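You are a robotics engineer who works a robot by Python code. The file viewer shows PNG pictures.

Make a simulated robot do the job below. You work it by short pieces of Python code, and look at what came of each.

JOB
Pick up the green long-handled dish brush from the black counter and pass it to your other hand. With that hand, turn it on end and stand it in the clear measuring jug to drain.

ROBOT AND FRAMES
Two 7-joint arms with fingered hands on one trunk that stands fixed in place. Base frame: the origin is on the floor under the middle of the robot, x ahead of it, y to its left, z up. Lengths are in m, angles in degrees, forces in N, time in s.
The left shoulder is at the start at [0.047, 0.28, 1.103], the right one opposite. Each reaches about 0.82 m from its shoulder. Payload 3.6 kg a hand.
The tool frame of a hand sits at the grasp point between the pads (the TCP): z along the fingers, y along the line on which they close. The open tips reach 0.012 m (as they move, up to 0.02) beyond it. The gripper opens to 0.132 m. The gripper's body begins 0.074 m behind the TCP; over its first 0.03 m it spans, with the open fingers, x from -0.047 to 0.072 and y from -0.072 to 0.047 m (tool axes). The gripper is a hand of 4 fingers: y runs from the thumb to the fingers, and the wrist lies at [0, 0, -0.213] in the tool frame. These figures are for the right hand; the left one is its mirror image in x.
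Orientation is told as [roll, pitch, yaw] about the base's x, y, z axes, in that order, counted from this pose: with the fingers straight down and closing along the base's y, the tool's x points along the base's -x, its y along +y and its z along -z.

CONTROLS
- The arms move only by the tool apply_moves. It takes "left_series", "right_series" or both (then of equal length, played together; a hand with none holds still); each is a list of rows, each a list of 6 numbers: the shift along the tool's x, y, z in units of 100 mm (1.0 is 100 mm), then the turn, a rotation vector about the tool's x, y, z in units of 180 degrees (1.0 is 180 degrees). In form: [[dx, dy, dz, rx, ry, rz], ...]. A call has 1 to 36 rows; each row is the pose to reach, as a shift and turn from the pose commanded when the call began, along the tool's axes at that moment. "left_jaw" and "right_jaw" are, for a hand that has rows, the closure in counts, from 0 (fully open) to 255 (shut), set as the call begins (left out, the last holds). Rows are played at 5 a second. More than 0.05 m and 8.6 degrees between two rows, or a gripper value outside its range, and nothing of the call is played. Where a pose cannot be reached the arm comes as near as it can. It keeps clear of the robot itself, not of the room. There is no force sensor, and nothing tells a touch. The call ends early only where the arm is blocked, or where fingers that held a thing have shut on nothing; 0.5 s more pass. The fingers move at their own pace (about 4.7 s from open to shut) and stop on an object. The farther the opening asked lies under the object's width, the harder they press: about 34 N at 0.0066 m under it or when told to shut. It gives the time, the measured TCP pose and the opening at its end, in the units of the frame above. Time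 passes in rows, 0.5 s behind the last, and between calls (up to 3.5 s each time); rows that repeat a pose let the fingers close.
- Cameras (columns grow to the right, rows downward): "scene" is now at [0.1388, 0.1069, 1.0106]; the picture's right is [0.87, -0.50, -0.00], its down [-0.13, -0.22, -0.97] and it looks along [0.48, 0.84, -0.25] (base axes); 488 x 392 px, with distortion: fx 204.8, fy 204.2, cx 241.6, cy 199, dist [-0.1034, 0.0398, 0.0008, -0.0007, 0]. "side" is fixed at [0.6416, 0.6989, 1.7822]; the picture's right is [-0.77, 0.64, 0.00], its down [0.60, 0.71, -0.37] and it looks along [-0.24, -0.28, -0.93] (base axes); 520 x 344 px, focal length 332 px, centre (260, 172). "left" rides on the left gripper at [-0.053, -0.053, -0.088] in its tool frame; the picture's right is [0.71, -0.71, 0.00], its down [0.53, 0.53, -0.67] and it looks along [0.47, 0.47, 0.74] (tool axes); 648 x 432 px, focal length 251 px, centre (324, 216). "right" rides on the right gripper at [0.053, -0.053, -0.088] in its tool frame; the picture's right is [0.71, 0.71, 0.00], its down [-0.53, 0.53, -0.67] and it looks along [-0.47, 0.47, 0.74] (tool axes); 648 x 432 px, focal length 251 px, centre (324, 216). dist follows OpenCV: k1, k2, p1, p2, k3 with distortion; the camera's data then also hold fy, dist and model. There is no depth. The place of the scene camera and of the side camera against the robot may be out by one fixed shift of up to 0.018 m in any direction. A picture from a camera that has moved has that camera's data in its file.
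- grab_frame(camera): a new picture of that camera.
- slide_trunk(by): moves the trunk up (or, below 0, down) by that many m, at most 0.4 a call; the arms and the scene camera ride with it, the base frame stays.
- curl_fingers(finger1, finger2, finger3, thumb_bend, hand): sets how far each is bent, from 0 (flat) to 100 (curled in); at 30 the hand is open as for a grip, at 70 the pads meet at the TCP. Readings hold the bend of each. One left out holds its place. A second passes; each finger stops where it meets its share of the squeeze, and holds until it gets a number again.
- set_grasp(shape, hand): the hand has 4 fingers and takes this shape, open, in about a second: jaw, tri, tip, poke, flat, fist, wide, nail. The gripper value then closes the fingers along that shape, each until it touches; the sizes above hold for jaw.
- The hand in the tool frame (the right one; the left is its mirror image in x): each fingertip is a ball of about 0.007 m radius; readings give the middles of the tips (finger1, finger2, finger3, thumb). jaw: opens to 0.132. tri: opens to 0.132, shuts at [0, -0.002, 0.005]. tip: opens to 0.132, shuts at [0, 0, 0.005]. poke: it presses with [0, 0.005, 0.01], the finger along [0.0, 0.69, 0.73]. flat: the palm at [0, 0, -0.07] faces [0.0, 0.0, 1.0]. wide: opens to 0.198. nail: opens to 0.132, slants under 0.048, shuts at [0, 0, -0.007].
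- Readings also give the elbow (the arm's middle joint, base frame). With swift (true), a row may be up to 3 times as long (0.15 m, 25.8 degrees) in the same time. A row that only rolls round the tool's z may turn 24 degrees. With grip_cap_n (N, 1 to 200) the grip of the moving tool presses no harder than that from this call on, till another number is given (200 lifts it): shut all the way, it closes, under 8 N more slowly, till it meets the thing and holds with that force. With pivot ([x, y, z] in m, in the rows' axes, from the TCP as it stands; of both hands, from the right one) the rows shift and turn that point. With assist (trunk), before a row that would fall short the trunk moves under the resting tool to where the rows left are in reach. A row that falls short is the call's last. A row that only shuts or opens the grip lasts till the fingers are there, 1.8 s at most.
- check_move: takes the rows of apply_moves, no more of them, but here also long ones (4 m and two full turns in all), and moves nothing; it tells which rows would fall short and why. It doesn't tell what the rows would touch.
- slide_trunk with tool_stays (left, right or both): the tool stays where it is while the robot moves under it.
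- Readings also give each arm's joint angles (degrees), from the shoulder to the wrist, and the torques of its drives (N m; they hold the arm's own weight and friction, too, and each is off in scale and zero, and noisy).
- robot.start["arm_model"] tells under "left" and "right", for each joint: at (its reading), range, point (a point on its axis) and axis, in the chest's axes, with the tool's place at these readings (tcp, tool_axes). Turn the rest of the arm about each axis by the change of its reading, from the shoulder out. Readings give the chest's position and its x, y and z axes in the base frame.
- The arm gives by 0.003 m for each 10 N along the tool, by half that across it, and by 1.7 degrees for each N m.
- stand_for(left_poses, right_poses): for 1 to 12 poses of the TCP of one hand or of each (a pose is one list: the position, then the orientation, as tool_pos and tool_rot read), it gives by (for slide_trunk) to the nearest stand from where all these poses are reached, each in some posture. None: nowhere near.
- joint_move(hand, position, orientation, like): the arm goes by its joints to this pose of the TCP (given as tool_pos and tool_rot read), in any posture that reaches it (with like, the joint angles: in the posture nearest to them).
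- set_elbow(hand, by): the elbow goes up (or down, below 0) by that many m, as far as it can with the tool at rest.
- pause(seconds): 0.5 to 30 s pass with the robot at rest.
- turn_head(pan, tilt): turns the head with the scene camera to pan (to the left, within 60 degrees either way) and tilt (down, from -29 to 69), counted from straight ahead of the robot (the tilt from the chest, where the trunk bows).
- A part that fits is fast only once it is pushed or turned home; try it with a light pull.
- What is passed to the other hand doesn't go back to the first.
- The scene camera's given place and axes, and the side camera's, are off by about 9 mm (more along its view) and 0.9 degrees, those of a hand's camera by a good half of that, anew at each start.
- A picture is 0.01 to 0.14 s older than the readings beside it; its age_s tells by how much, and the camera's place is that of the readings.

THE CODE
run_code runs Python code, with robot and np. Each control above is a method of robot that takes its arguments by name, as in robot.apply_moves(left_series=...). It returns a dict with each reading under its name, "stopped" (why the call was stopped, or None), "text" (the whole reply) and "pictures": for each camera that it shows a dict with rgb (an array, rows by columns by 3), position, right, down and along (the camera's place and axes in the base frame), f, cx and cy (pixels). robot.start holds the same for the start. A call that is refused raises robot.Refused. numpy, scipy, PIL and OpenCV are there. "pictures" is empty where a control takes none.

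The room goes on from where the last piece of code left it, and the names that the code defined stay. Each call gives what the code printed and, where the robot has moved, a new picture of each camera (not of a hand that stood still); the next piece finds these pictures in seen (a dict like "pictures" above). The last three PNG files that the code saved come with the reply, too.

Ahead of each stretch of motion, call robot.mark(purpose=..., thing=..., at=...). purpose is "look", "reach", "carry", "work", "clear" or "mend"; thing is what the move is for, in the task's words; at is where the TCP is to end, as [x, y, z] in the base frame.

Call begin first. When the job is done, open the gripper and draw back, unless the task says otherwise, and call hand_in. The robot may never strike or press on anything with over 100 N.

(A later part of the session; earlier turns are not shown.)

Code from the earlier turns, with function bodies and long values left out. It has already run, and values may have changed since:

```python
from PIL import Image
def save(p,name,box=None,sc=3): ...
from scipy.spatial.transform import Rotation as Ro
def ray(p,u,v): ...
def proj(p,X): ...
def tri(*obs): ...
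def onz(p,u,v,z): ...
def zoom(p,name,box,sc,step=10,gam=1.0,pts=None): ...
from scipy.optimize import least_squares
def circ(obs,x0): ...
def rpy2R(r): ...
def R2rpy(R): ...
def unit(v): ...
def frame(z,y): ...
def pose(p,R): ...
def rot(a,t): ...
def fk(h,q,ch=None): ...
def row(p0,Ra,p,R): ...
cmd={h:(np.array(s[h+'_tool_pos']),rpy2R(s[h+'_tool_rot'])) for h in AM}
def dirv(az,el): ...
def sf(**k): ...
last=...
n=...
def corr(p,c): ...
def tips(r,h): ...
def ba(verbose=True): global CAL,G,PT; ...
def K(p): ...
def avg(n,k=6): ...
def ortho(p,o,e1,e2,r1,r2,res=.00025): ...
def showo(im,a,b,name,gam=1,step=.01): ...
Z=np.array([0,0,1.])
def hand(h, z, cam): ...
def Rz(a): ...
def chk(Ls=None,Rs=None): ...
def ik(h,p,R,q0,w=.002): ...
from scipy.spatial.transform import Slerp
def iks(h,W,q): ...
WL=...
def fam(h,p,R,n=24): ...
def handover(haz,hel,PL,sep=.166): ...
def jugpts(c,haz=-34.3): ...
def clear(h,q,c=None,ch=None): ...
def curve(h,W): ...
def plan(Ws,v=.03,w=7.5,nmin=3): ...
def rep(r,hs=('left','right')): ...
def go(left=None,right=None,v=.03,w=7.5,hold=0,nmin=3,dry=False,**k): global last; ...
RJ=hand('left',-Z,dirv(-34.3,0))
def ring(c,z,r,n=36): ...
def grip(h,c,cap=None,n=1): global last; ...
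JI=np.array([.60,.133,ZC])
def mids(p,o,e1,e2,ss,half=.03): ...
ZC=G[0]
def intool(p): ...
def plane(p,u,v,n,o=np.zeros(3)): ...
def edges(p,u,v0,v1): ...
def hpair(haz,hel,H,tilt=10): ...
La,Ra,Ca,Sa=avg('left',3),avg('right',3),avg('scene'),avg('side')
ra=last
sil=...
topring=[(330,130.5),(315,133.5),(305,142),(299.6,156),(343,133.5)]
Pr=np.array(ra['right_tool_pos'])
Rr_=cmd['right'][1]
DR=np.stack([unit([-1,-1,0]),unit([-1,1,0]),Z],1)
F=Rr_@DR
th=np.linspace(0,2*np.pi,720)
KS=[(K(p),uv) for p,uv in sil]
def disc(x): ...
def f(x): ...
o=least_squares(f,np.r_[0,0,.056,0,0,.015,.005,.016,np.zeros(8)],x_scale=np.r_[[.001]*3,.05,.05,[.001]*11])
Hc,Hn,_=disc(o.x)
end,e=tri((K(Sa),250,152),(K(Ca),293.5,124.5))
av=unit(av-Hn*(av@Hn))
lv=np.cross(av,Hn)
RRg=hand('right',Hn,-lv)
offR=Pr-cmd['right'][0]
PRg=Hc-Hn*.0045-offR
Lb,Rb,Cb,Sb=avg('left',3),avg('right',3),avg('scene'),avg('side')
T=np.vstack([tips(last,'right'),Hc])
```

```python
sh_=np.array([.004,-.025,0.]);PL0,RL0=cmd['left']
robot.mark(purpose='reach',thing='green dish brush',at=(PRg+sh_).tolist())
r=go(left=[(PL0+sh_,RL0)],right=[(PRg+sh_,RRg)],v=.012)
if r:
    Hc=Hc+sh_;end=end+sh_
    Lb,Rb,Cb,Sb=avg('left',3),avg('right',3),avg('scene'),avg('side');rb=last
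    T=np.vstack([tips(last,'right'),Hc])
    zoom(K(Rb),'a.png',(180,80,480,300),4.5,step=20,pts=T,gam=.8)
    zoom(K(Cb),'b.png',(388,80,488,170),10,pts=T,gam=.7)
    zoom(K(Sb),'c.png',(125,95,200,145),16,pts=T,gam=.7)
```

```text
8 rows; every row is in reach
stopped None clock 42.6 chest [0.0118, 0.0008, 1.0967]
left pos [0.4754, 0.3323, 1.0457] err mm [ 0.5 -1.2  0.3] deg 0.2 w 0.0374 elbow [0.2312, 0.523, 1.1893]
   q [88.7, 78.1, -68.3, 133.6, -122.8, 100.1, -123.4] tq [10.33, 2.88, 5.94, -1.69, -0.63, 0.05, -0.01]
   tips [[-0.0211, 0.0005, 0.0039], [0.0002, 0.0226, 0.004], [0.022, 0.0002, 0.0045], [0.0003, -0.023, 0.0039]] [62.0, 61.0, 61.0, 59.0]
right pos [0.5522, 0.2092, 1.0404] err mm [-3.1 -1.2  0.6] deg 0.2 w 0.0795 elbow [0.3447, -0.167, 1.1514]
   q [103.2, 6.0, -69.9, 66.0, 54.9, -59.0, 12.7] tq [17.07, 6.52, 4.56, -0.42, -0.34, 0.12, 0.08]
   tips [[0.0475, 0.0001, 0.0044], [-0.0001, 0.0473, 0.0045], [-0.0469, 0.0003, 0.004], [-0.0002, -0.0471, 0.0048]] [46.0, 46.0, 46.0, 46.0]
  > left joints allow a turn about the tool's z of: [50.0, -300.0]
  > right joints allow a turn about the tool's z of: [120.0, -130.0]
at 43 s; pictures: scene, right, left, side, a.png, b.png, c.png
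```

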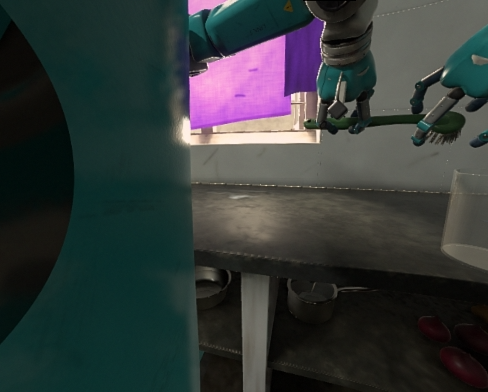

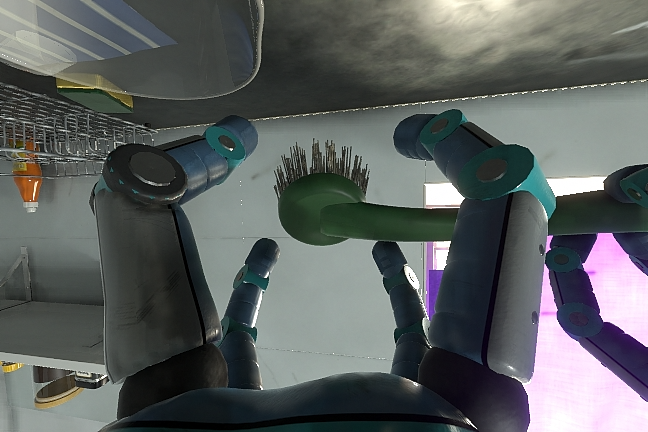

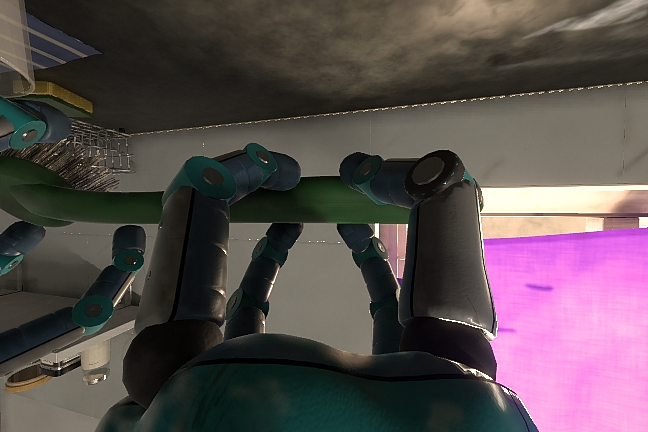

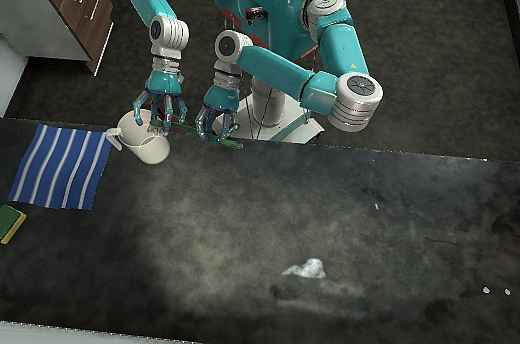

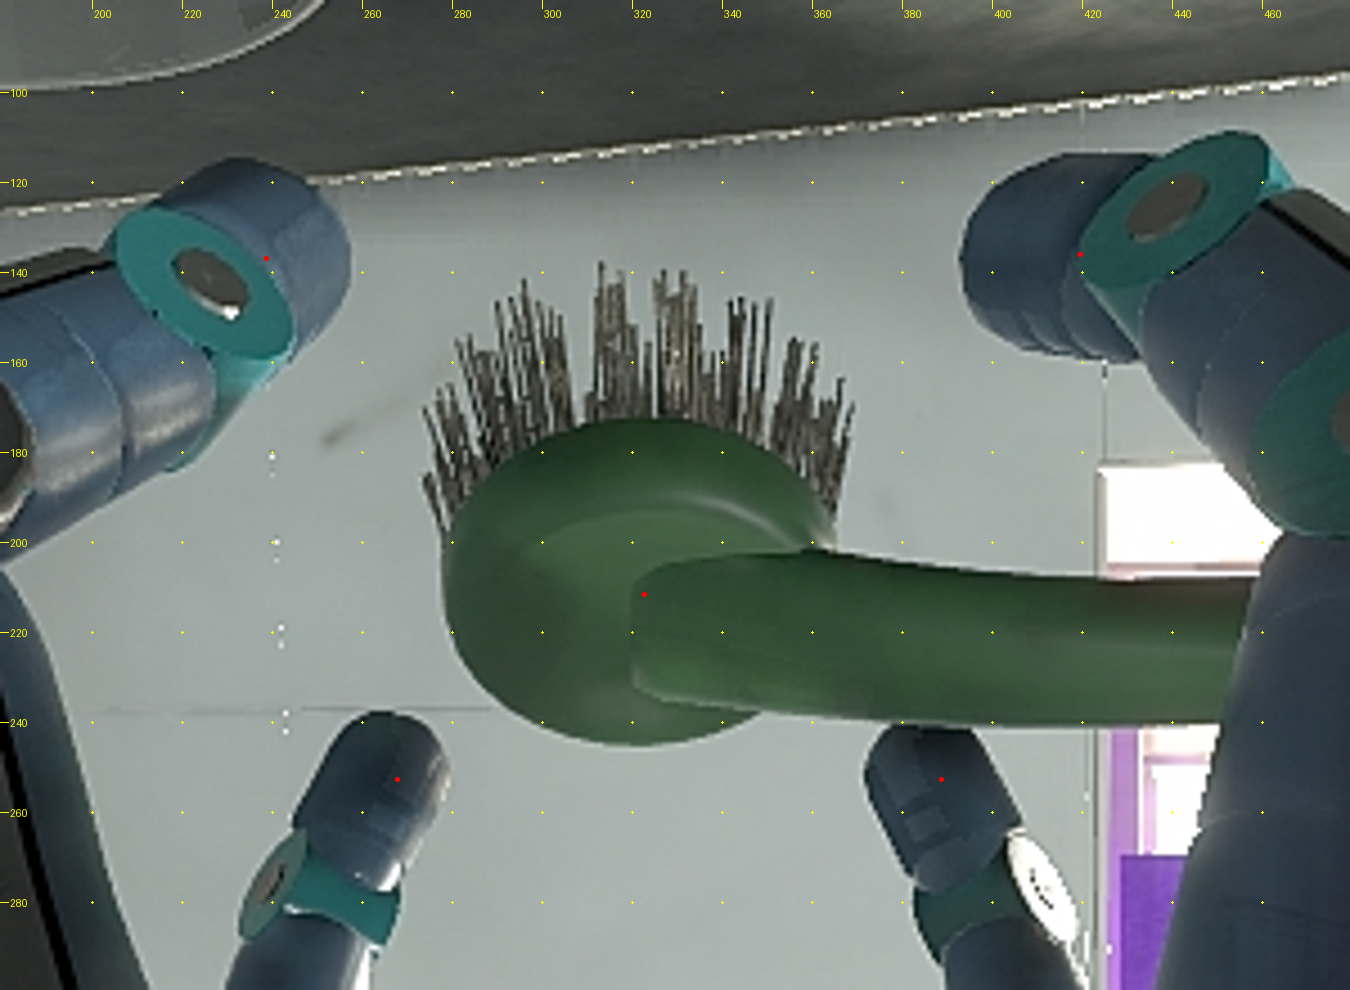

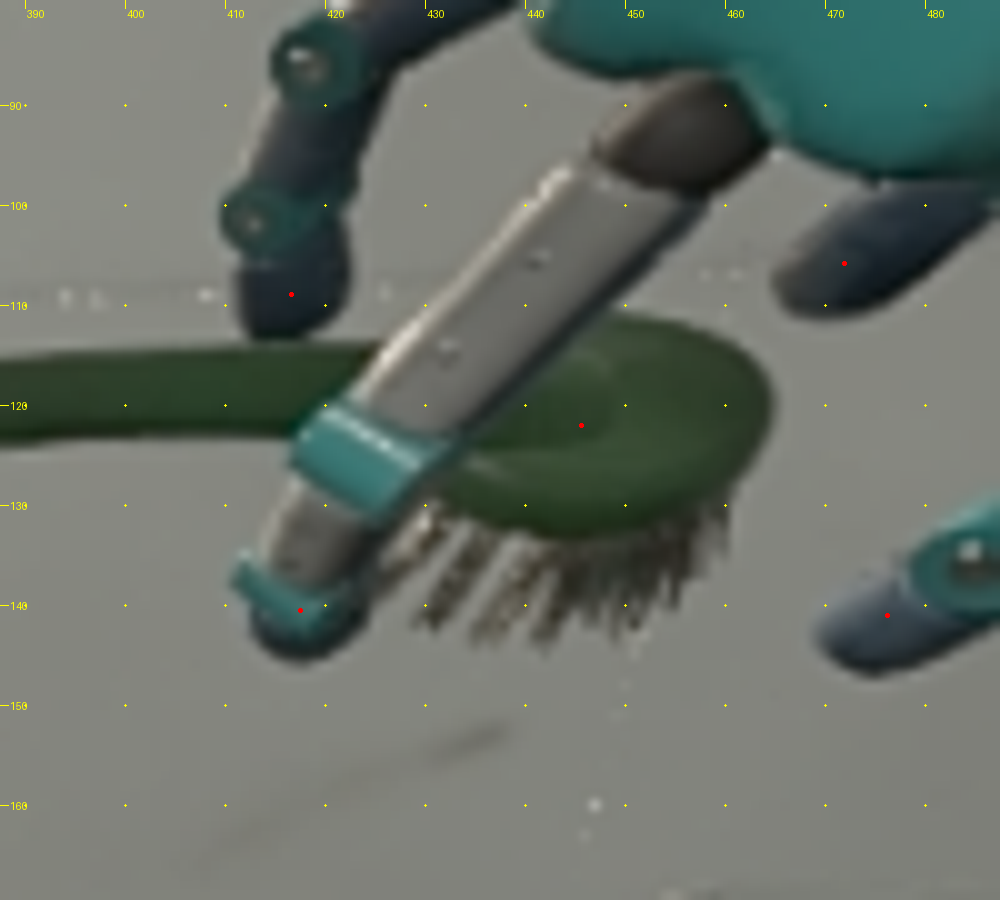

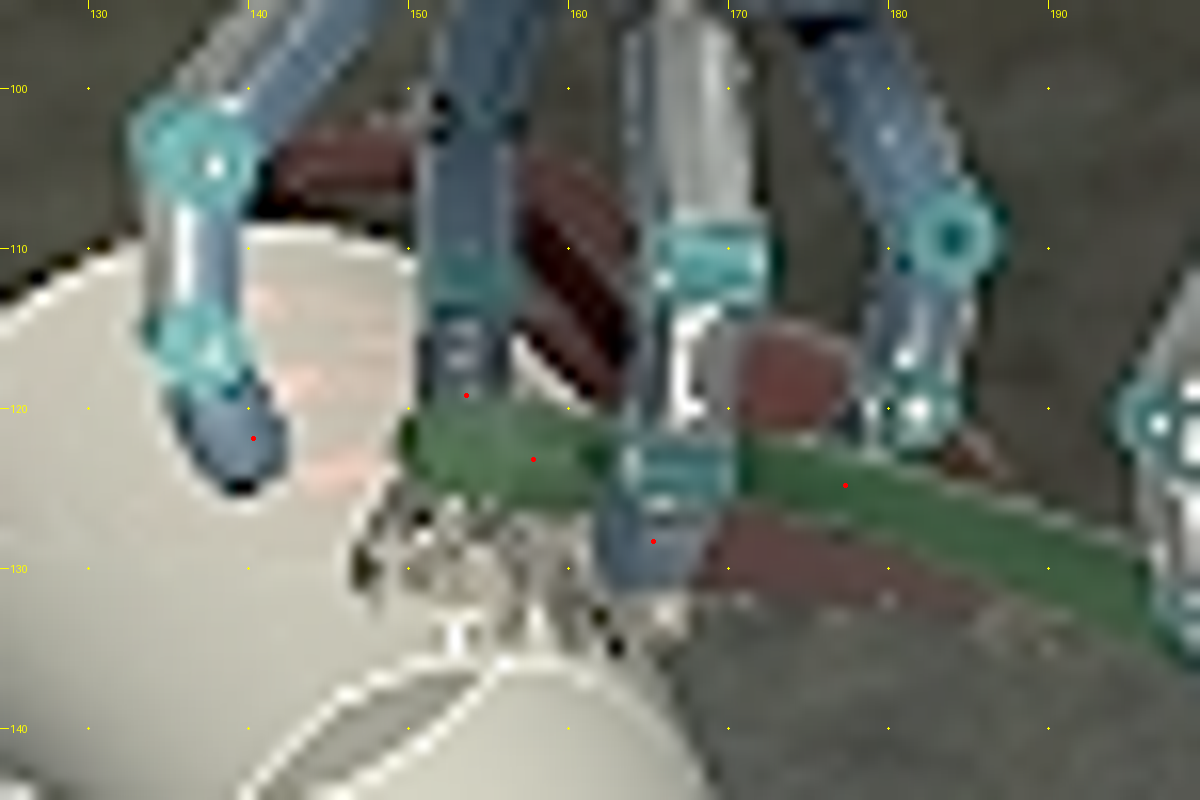

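```python
t_=cmd['right'][0]+RRg@DR@np.array([.002,.0023,-.0004])
go(right=[(t_,RRg)],nmin=2,hold=7,right_jaw=200,grip_cap_n=20);rep(last,['left'])
Lc,Rc,Cc,Sc=avg('left',3),avg('right',3),avg('scene'),avg('side');rc=last
zoom(K(Rc),'a.png',(180,80,480,300),4.5,step=20,gam=.7)
zoom(K(Lc),'b.png',(0,100,400,300),3.5,step=20,gam=.6)
zoom(K(Sc),'c.png',(125,95,200,145),16,gam=.7)
```

```text
9 rows; every row is in reach
stopped None clock 44.9 chest [0.0118, 0.0009, 1.0967]
right pos [0.5568, 0.2077, 1.0451] err mm [-0.6 -1.6  3.3] deg 0.4 w 0.0399 elbow [0.3451, -0.1679, 1.1567]
   q [103.4, 6.1, -69.6, 65.6, 55.3, -58.9, 12.1] tq [17.21, 7.0, 4.18, -0.43, -0.4, 0.06, 0.07]
   tips [[0.0248, -0.0005, 0.0033], [0.0011, 0.0256, 0.0041], [-0.0239, -0.0007, 0.004], [0.0001, -0.024, 0.0047]] [59.0, 59.0, 60.0, 58.0]
  > right joints allow a turn about the tool's z of: [120.0, -140.0]
stopped None clock 44.9 chest [0.0118, 0.0009, 1.0967]
left pos [0.4753, 0.3323, 1.0456] err mm [ 0.4 -1.2  0.2] deg 0.2 w 0.0374 elbow [0.2312, 0.523, 1.1893]
   q [88.7, 78.1, -68.2, 133.6, -122.7, 100.1, -123.4] tq [10.12, 3.18, 5.75, -1.6, -0.64, 0.19, 0.0]
   tips [[-0.0211, 0.0005, 0.0039], [0.0002, 0.0226, 0.004], [0.022, 0.0002, 0.0045], [0.0003, -0.023, 0.0039]] [62.0, 61.0, 61.0, 59.0]
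  > right joints allow a turn about the tool's z of: [120.0, -140.0]
at 45 s; pictures: scene, right, side, a.png, b.png, c.png
```

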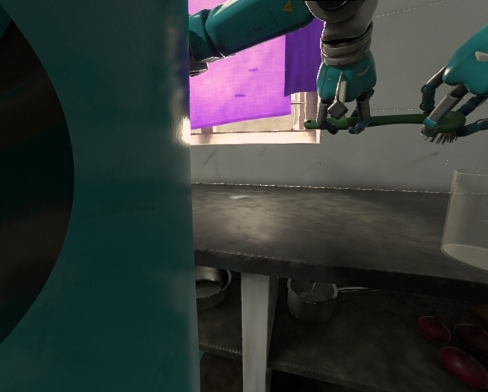

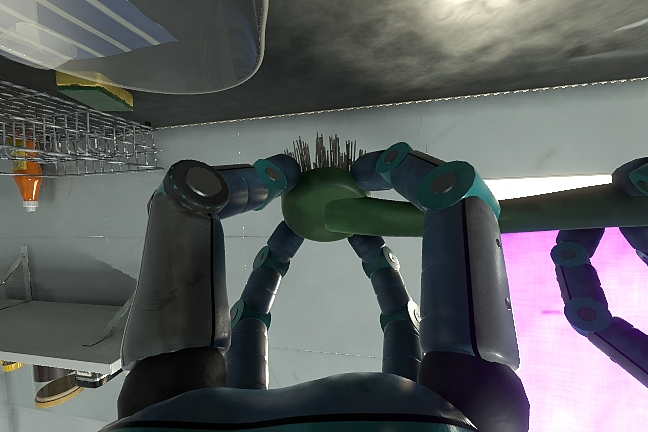

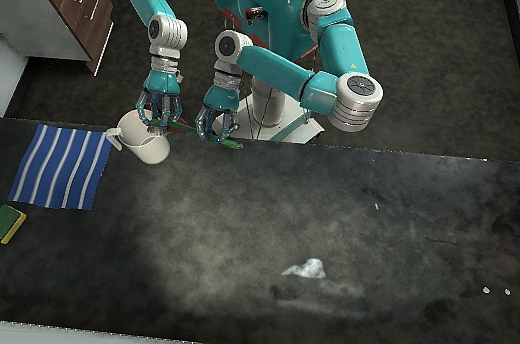

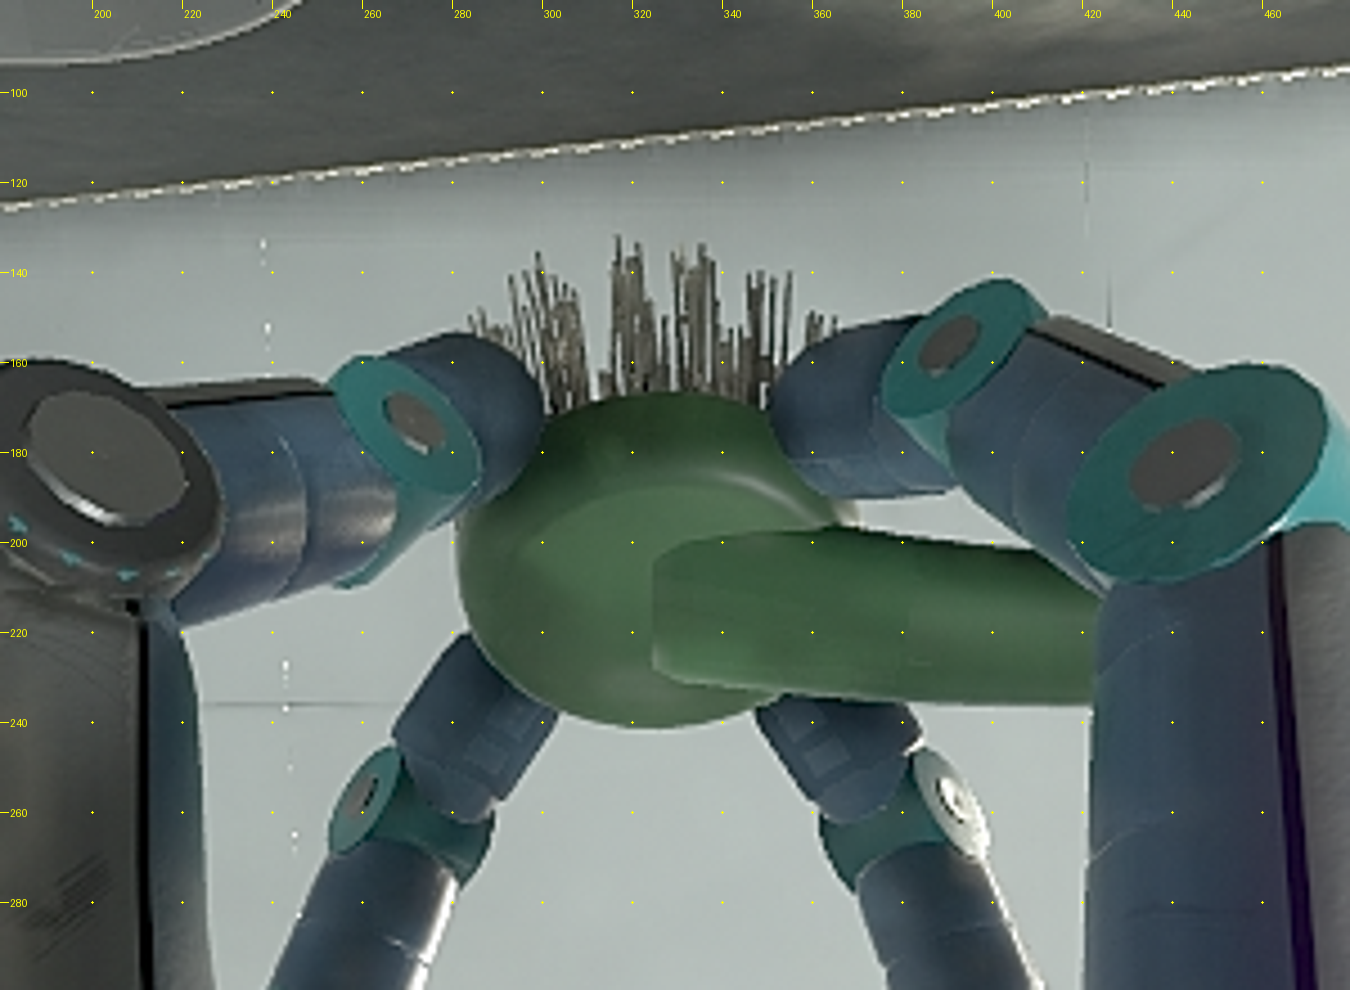

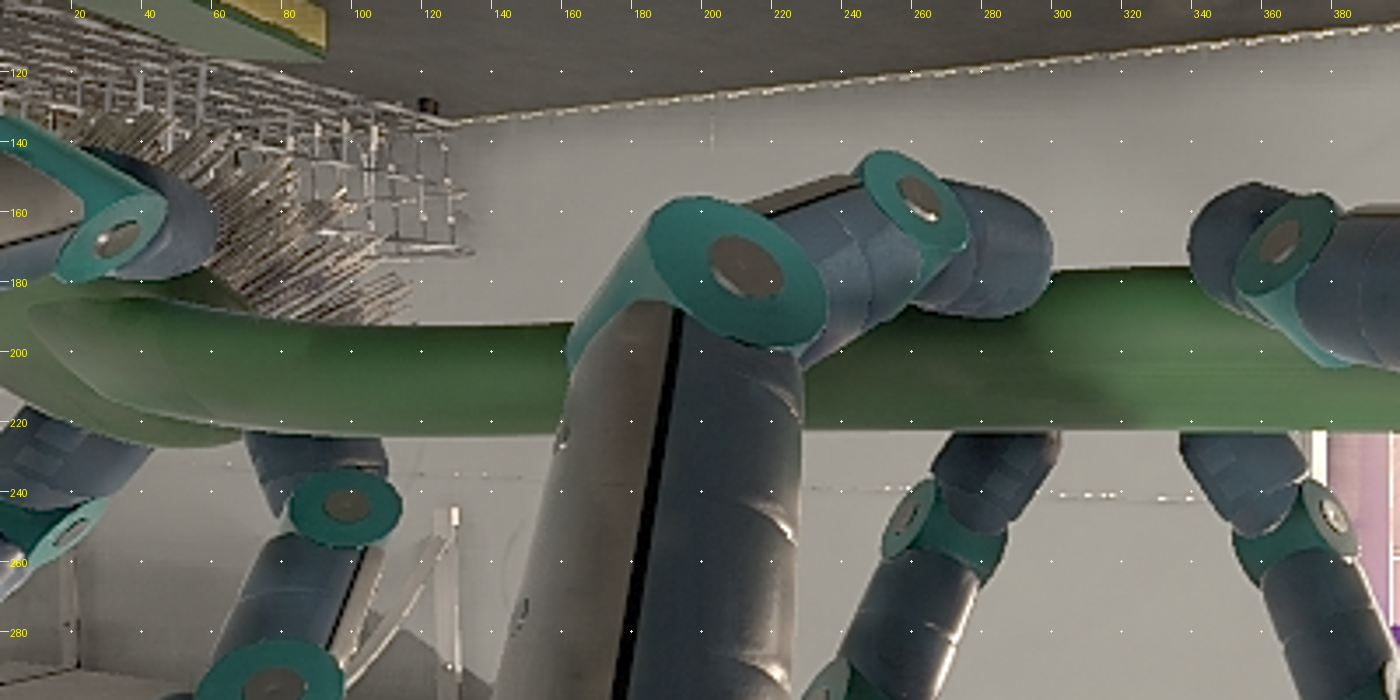

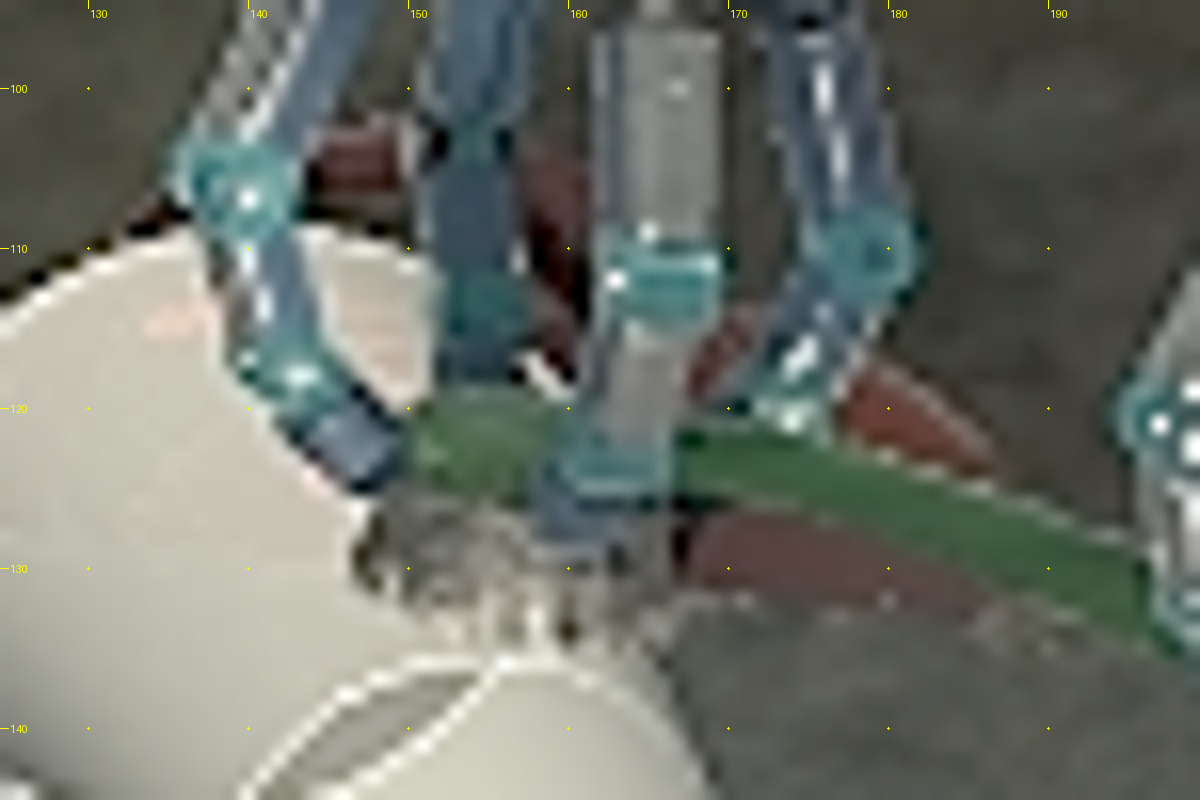

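```python
PL0,RL0=cmd['left']
robot.mark(purpose='clear',thing='green dish brush',at=PL0.tolist())
grip('left',120);rep(last,['right'])
Ld,Rd,Cd,Sd=avg('left',3),avg('right',3),avg('scene'),avg('side');rd=last
Image.fromarray(np.vstack([Rc['rgb'][110:300,220:],Rd['rgb'][110:300,220:]]).astype(np.uint8)).resize((1284,1140)).save('a.png')
zoom(K(Cd),'b.png',(290,90,488,160),7,gam=.7)
zoom(K(Sd),'c.png',(100,95,260,170),9,gam=.7,pts=np.vstack([ring(JI,G[6],G[7]),ring(JI,ZC+.003,G[8])]))
```

```text
stopped None clock 46.3 chest [0.0118, 0.0009, 1.0967]
left pos [0.4752, 0.3324, 1.0458] err mm [ 0.3 -1.1  0.4] deg 0.2 w 0.07 elbow [0.2312, 0.523, 1.1893]
   q [88.7, 78.1, -68.2, 133.6, -122.8, 100.1, -123.4] tq [9.88, 3.0, 5.56, -1.63, -0.5, 0.07, -0.04]
   tips [[-0.0424, 0.0004, 0.0053], [0.0001, 0.0423, 0.0065], [0.0423, 0.0006, 0.0065], [-0.0002, -0.042, 0.005]] [49.0, 49.0, 49.0, 49.0]
  > left joints allow a turn about the tool's z of: [50.0, -300.0]
stopped None clock 46.3 chest [0.0118, 0.0009, 1.0967]
right pos [0.557, 0.2075, 1.0449] err mm [-0.4 -1.8  3.1] deg 0.2 w 0.0398 elbow [0.3451, -0.1679, 1.1567]
   q [103.4, 6.1, -69.7, 65.5, 55.3, -59.0, 12.0] tq [17.72, 6.31, 4.71, -0.45, -0.41, 0.18, 0.12]
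   tips [[0.0248, -0.0005, 0.0033], [0.0011, 0.0256, 0.0041], [-0.0239, -0.0007, 0.004], [0.0001, -0.024, 0.0047]] [59.0, 59.0, 60.0, 59.0]
  > left joints allow a turn about the tool's z of: [50.0, -300.0]
at 46 s; pictures: scene, left, side, a.png, b.png, c.png
```

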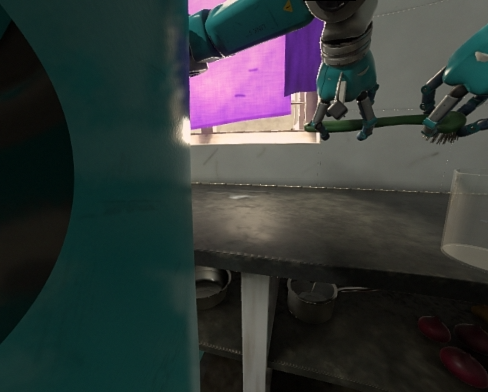

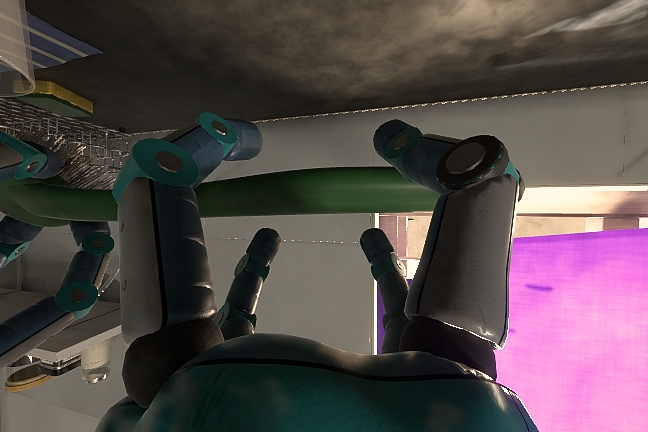

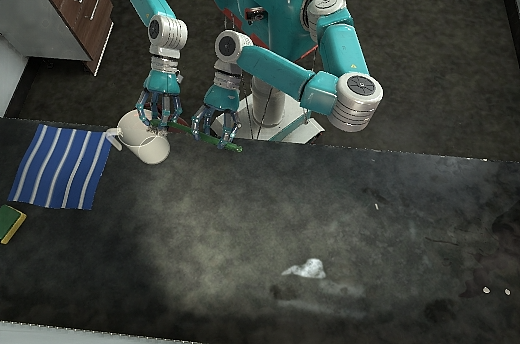

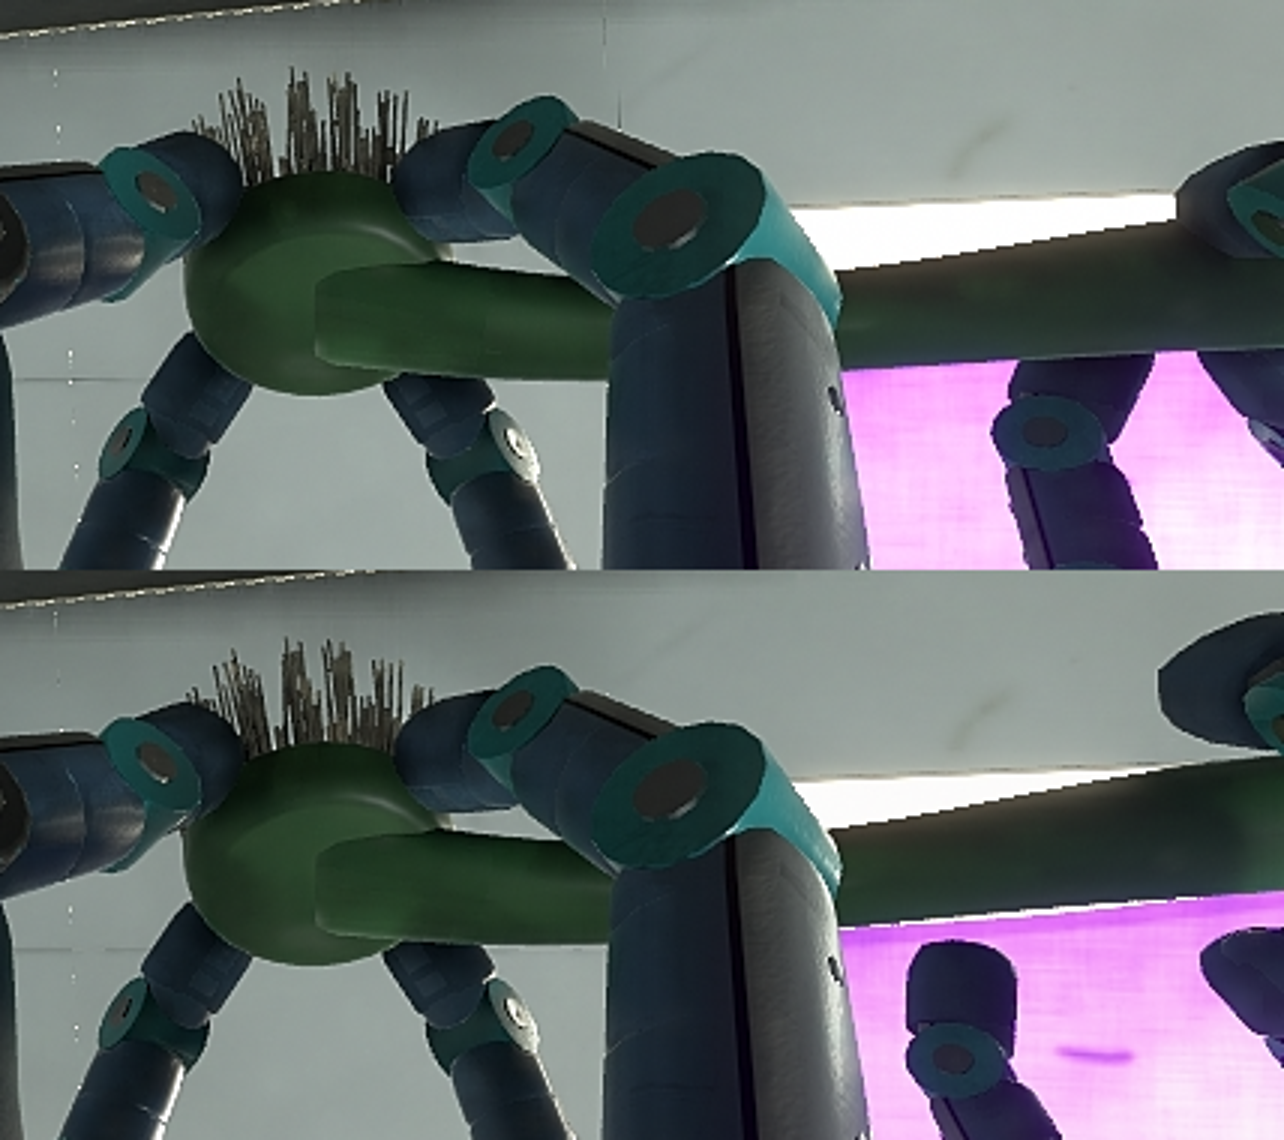

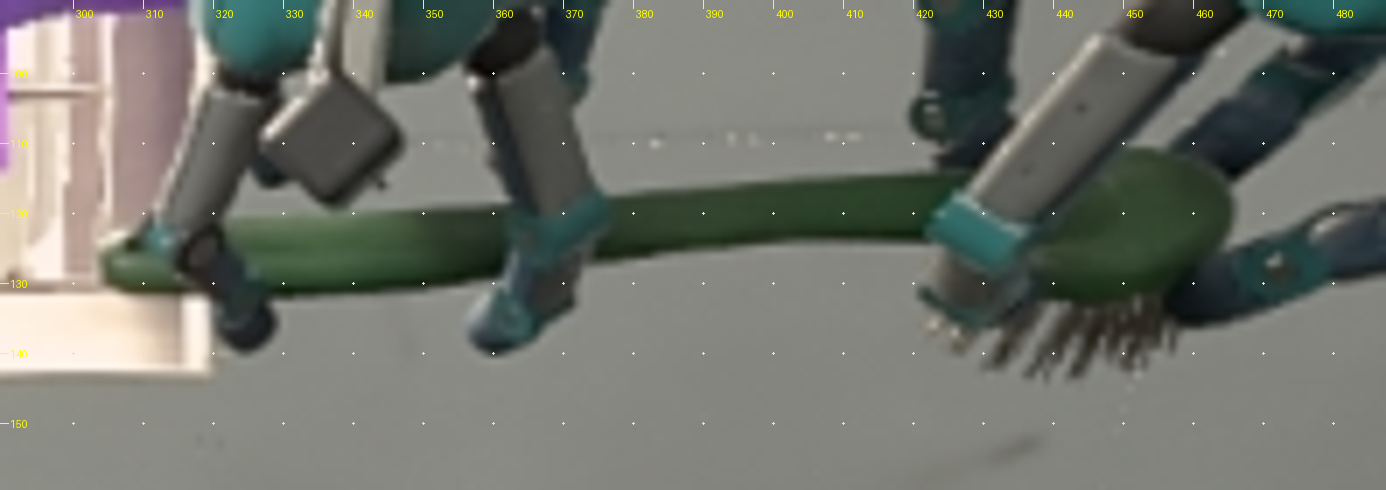

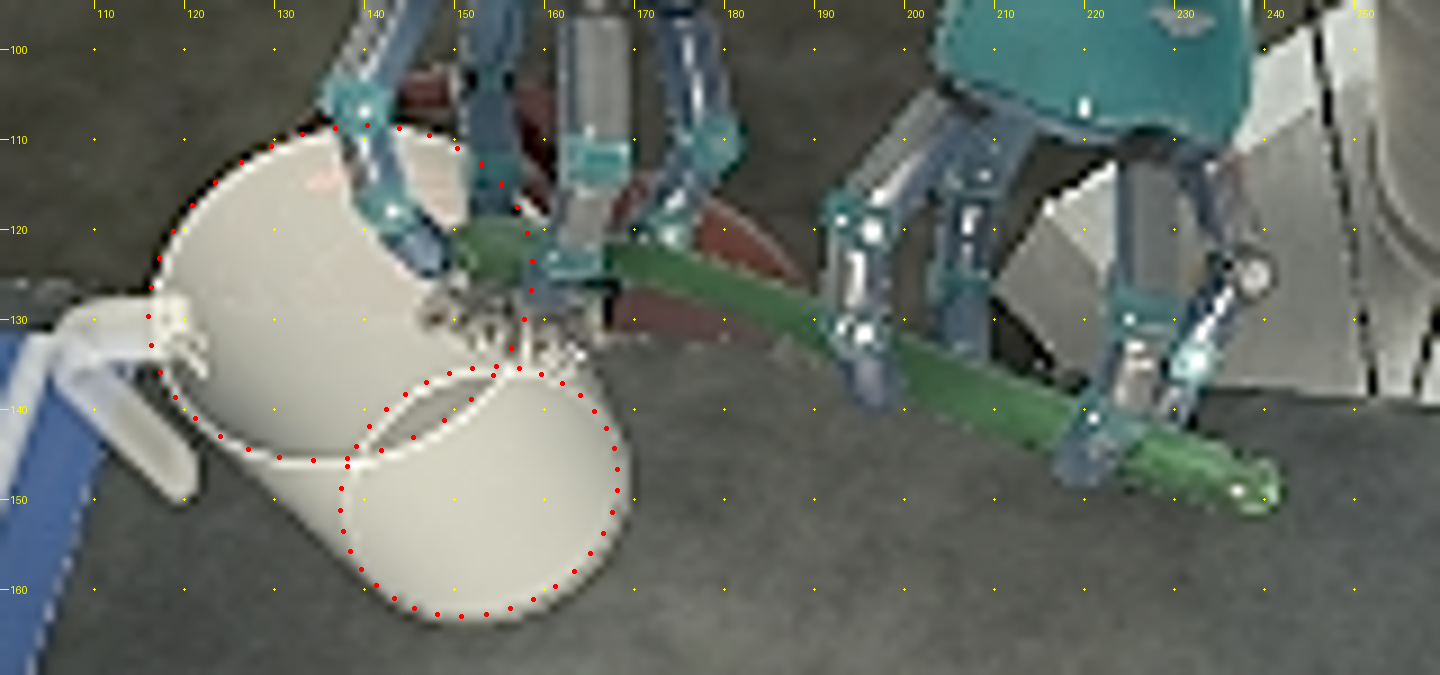

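```python
Pr=np.array(rd['right_tool_pos']);F=cmd['right'][1]@DR
end,e=tri((K(Sd),241.8,149),(K(Cd),304.3,127));print(end,e,((end-Pr)@F).round(4))
E=(end-Pr)@F
nl=unit(np.cross(F[:,2],end-(Pr+F[:,2]*.0045)))
CL=np.array([(plane(K(Sd),u_,v_,nl,end)-Pr)@F for u_,v_ in[(170,124.2),(178,126.3),(186,130),(201,136.8),(212,141),(227,145.5),(238.3,148.3)]]);print(CL.round(4))
EB=E+[.009,0,0];EB[2]=CL[-1,2]   # centre of the round end
JI=np.array([.5998,.1338,ZC]);ZR=G[6];AZ=54
def ins(endpos,lean,az=AZ):
    # pose with the handle's end at endpos and the chord end->head leaning toward az
    ch=unit(np.array([0,0,.0045])-EB);zz=unit(Z-ch*ch[2]);A=np.stack([ch,np.cross(zz,ch),zz],1)
    cw=dirv(az,90-lean);zw=dirv(az,-lean);B=np.stack([cw,np.cross(zw,cw),zw],1)
    Fw=B@A.T;return np.array(endpos)-Fw@EB,Fw@DR.T
def line(p,R):
    Q=np.vstack([[0,0,.001],CL[:-1],EB]);t=np.linspace(0,len(Q)-1,200);Q=np.stack([np.interp(t,range(len(Q)),Q[:,i]) for i in range(3)],1);return p+Q@(R@DR).T
def gap(p,R): return np.linalg.norm(line(p,R)[:,None]-ring(JI,ZR,.0575,180)[None],axis=2).min()-.006
for rad in[-.01,-.02,-.03,-.039]:
    for lean in np.arange(15,45,.25):
        P_=ins(JI+dirv(AZ,0)*rad+Z*.012,lean)
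        if gap(*P_)<0:break
    print(rad,lean,(P_[0]-JI).round(3),round(np.linalg.norm((P_[0]-JI)[:2]),3),np.degrees(np.arcsin(P_[1][2,2])).round(1))
```

```text
[0.4393 0.3993 1.0384] [0.0013, 0.0013] [-0.2245 -0.0035  0.0167]
[[-0.0349 -0.0006 -0.0011]
 [-0.0563 -0.0009 -0.0007]
 [-0.0782 -0.0012  0.0036]
 [-0.119  -0.0019  0.0113]
 [-0.1484 -0.0023  0.015 ]
 [-0.1878 -0.003   0.017 ]
 [-0.2169 -0.0034  0.017 ]]
-0.01 27.25 [0.05  0.069 0.206] 0.085 -30.6
-0.02 31.0 [0.051 0.071 0.2  ] 0.087 -34.3
-0.03 34.25 [0.052 0.071 0.193] 0.088 -37.6
-0.039 36.75 [0.051 0.07  0.188] 0.087 -40.1
at 46 s; pictures: none, as the robot has not moved
```

```python
offR=Pr-cmd['right'][0];offR=np.array([-.001,-.0015,.0025])
def C_(w): return (w[0]-offR,w[1])
pre=C_(ins(JI+dirv(AZ,0)*-.011+Z*.185,12))
fin=C_(ins(JI+dirv(AZ,0)*-.011+Z*.012,27))
e0=cmd['right'][0]+cmd['right'][1]@DR@EB;e1_=pre[0]+pre[1]@DR@EB
sl=Slerp([0,1],Ro.from_matrix([cmd['right'][1],pre[1]]))
WR=[]
for t in np.linspace(0,1,7)[1:]:
    R=sl(t).as_matrix();p=cmd['right'][0]+(pre[0]-cmd['right'][0])*t;p[2]=(e0+(e1_-e0)*t-R@DR@EB)[2];WR.append((p,R));print(p.round(3),(p+R@DR@EB).round(3))
PL0,RL0=cmd['left'];WAIT=np.array([.47,.39,1.12])
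WL=[(PL0-RL0[:,2]*.03,RL0),(PL0-RL0[:,2]*.045+[-.01,.02,.02],Slerp([0,1],Ro.from_matrix([RL0,RJ]))(.2).as_matrix()),(WAIT,RJ)]
rl=plan({'left':WL},.025,8)['left_series'];rr=plan({'right':WR},.025,5.5)['right_series']
rr=[[0]*6]*4+rr;n=max(len(rl),len(rr));print(len(rl),len(rr));rl+=[rl[-1]]*(n-len(rl));rr+=[rr[-1]]*(n-len(rr))
ex=[row(*cmd['right'],*C_(ins(JI+dirv(AZ,0)*-.011+Z*z,l))) for z,l in[(.1,16),(.03,22),(.012,27),(.010,29)]]
print(robot.check_move(left_series=rl+[rl[-1]]*4,right_series=rr+ex)['text'])
def unrow(h,r): return cmd[h][0]+cmd[h][1]@np.array(r[:3])/10,cmd[h][1]@Ro.from_rotvec(np.array(r[3:])*np.pi).as_matrix()
def handpts(p,R,rad,h='left'):
    Q=[]
    for d in([1,0,0],[0,1,0],[-1,0,0],[0,-1,0]):
        d=np.array(d,float)
        for t in np.linspace(0,1,5): Q+= [d*(rad+(.06-rad)*t)+Z*(.005-.04*t),d*(.06-.025*t)+Z*(-.035-.04*t)]
    Q.append([-.06 if h=='left' else .06,-.06,-.09]);return p+np.array(Q)@R.T
print([round(float(np.linalg.norm(handpts(*unrow('left',a),min(.073,.042+.0028*i))[:,None]-line(*unrow('right',b))[None],axis=2).min()),3) for i,(a,b) in enumerate(zip(rl,rr))])
```

```text
Traceback (most recent call last):
  File "code45", line 7, in <module>
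    sl=Slerp([0,1],Ro.from_matrix([cmd['right'][1],pre[1]]))
                   ~~~~~~~~~~~~~~^^^^^^^^^^^^^^^^^^^^^^^^^^
ValueError: Non-positive determinant (left-handed or null coordinate frame) in rotation matrix 1: [[-0.67422665  0.47335989  0.56687638]
 [ 0.25503301 -0.57112712  0.78023841]
 [-0.69309204 -0.67062972 -0.26434673]].
at 46 s; pictures: none, as the robot has not moved
```

```python
def ins(endpos,lean,az=AZ):
    eb=DR@EB;ch=unit(np.array([0,0,.0045])-eb);zz=unit(Z-ch*ch[2]);A=np.stack([ch,np.cross(zz,ch),zz],1)
    cw=dirv(az,90-lean);zw=dirv(az,-lean);B=np.stack([cw,np.cross(zw,cw),zw],1)
    R=B@A.T;return np.array(endpos)-R@eb,R
pre=C_(ins(JI+dirv(AZ,0)*-.011+Z*.185,12))
e0=cmd['right'][0]+cmd['right'][1]@DR@EB;e1_=pre[0]+pre[1]@DR@EB
sl=Slerp([0,1],Ro.from_matrix([cmd['right'][1],pre[1]]))
WR=[]
for t in np.linspace(0,1,7)[1:]:
    R=sl(t).as_matrix();p=cmd['right'][0]+(pre[0]-cmd['right'][0])*t;p[2]=(e0+(e1_-e0)*t-R@DR@EB)[2];WR.append((p,R));print(p.round(3),(p+R@DR@EB).round(3))
PL0,RL0=cmd['left'];WAIT=np.array([.47,.39,1.12])
WL=[(PL0-RL0[:,2]*.03,RL0),(PL0-RL0[:,2]*.045+[-.01,.02,.02],Slerp([0,1],Ro.from_matrix([RL0,RJ]))(.2).as_matrix()),(WAIT,RJ)]
rl=plan({'left':WL},.025,8)['left_series'];rr=plan({'right':WR},.025,5.5)['right_series']
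rr=[[0]*6]*4+rr;n=max(len(rl),len(rr));print(len(rl),len(rr));rl+=[rl[-1]]*(n-len(rl));rr+=[rr[-1]]*(n-len(rr))
ex=[row(*cmd['right'],*C_(ins(JI+dirv(AZ,0)*-.011+Z*z,l))) for z,l in[(.1,16),(.03,22),(.012,27),(.010,29)]]
print(robot.check_move(left_series=rl+[rl[-1]]*4,right_series=rr+ex)['text'])
def unrow(h,r): return cmd[h][0]+cmd[h][1]@np.array(r[:3])/10,cmd[h][1]@Ro.from_rotvec(np.array(r[3:])*np.pi).as_matrix()
def handpts(p,R,rad,h='left'):
    Q=[]
    for d in([1,0,0],[0,1,0],[-1,0,0],[0,-1,0]):
        d=np.array(d,float)
        for t in np.linspace(0,1,5): Q+= [d*(rad+(.06-rad)*t)+Z*(.005-.04*t),d*(.06-.025*t)+Z*(-.035-.04*t)]
    Q.append([-.06 if h=='left' else .06,-.06,-.09]);return p+np.array(Q)@R.T
print([round(float(np.linalg.norm(handpts(*unrow('left',a),min(.073,.042+.0028*i))[:,None]-line(*unrow('right',b))[None],axis=2).min()),3) for i,(a,b) in enumerate(zip(rl,rr))])
```

```text
[0.568 0.201 1.086] [0.433 0.361 1.029]
[0.578 0.193 1.129] [0.437 0.319 1.024]
[0.588 0.184 1.167] [0.456 0.271 1.018]
[0.598 0.176 1.195] [0.491 0.22  1.013]
[0.608 0.168 1.212] [0.538 0.171 1.008]
[0.618 0.159 1.214] [0.594 0.126 1.002]
21 28
right hand would fall short: row 32 (row 32: the arm would meet the robot's body; short by 0.004 m and 1.0 degrees; no clear posture reaches the last pose from here; with assist the robot looks for a place from which the rows are in reach)
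left fingertips at the last pose, as now bent (base frame): [[0.51, 0.398, 1.116], [0.461, 0.431, 1.115], [0.427, 0.382, 1.115], [0.476, 0.349, 1.116]]
right fingertips at the last pose, as now bent (base frame): [[0.663, 0.191, 1.002], [0.635, 0.212, 1.003], [0.647, 0.227, 1.033], [0.675, 0.206, 1.031]]
[0.029, 0.037, 0.049, 0.054, 0.058, 0.057, 0.052, 0.046, 0.041, 0.041, 0.047, 0.059, 0.067, 0.07, 0.077, 0.086, 0.097, 0.11, 0.123, 0.137, 0.151, 0.165, 0.18, 0.192, 0.195, 0.197, 0.198, 0.198]
at 46 s; pictures: scene, side
```

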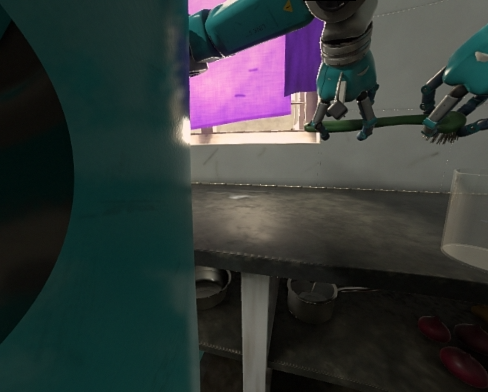

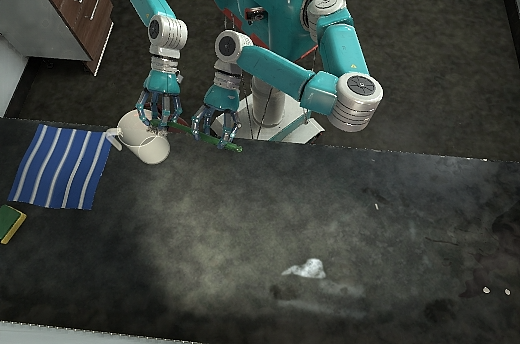

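```python
robot.mark(purpose='carry',thing='green dish brush',at=pre[0].tolist())
last=robot.apply_moves(left_series=rl,right_series=rr,left_jaw=0);cmd['left']=WL[-1];cmd['right']=WR[-1];rep(last)
robot.mark(purpose='look',thing='clear measuring jug',at=pre[0].tolist())
last=robot.turn_head(pan=36,tilt=14.7)
Re,Ce,Se=avg('right',3),avg('scene'),avg('side');re_=last
Pr=np.array(last['right_tool_pos']);M=np.vstack([ring(JI,ZR,G[7],18),ring(JI,ZC+.003,G[8],18),line(Pr,cmd['right'][1])[::-25],tips(last,'right')])
zoom(K(Ce),'a.png',(310,40,450,240),6,pts=M,gam=.7)
zoom(K(Se),'b.png',(50,50,190,180),9,pts=M,gam=.8)
```

```text
stopped None clock 52.4 chest [0.012, 0.0009, 1.0963]
left pos [0.4691, 0.3903, 1.1223] err mm [-0.9  0.3  2.3] deg 0.2 w 0.131 elbow [0.2118, 0.506, 1.2573]
   q [112.6, 79.6, -86.2, 84.8, -66.4, 103.9, -49.3] tq [11.2, 0.18, 5.71, -2.06, -0.01, -0.07, -0.03]
   tips [[-0.0737, 0.0002, 0.0052], [-0.0006, 0.072, 0.0057], [0.0731, 0.0008, 0.0049], [0.0002, -0.0727, 0.0052]] [30.0, 30.0, 30.0, 30.0]
right pos [0.618, 0.1559, 1.2166] err mm [-0.2 -3.3  2.1] deg 0.1 w 0.04 elbow [0.3451, -0.2513, 1.2292]
   q [111.8, 25.1, -76.4, 63.9, 86.7, -24.2, -111.0] tq [17.94, 6.47, 4.57, -1.33, -0.07, 0.43, 0.04]
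   tips [[0.0248, -0.0005, 0.0033], [0.0011, 0.0256, 0.0041], [-0.0233, 0.0004, 0.0044], [-0.0006, -0.0232, 0.0038]] [60.0, 60.0, 60.0, 59.0]
  > left joints allow a turn about the tool's z of: [120.0, -230.0]
  > right joints allow a turn about the tool's z of: [310.0, -60.0]
at 54 s; pictures: scene, right, left, side, a.png, b.png
```

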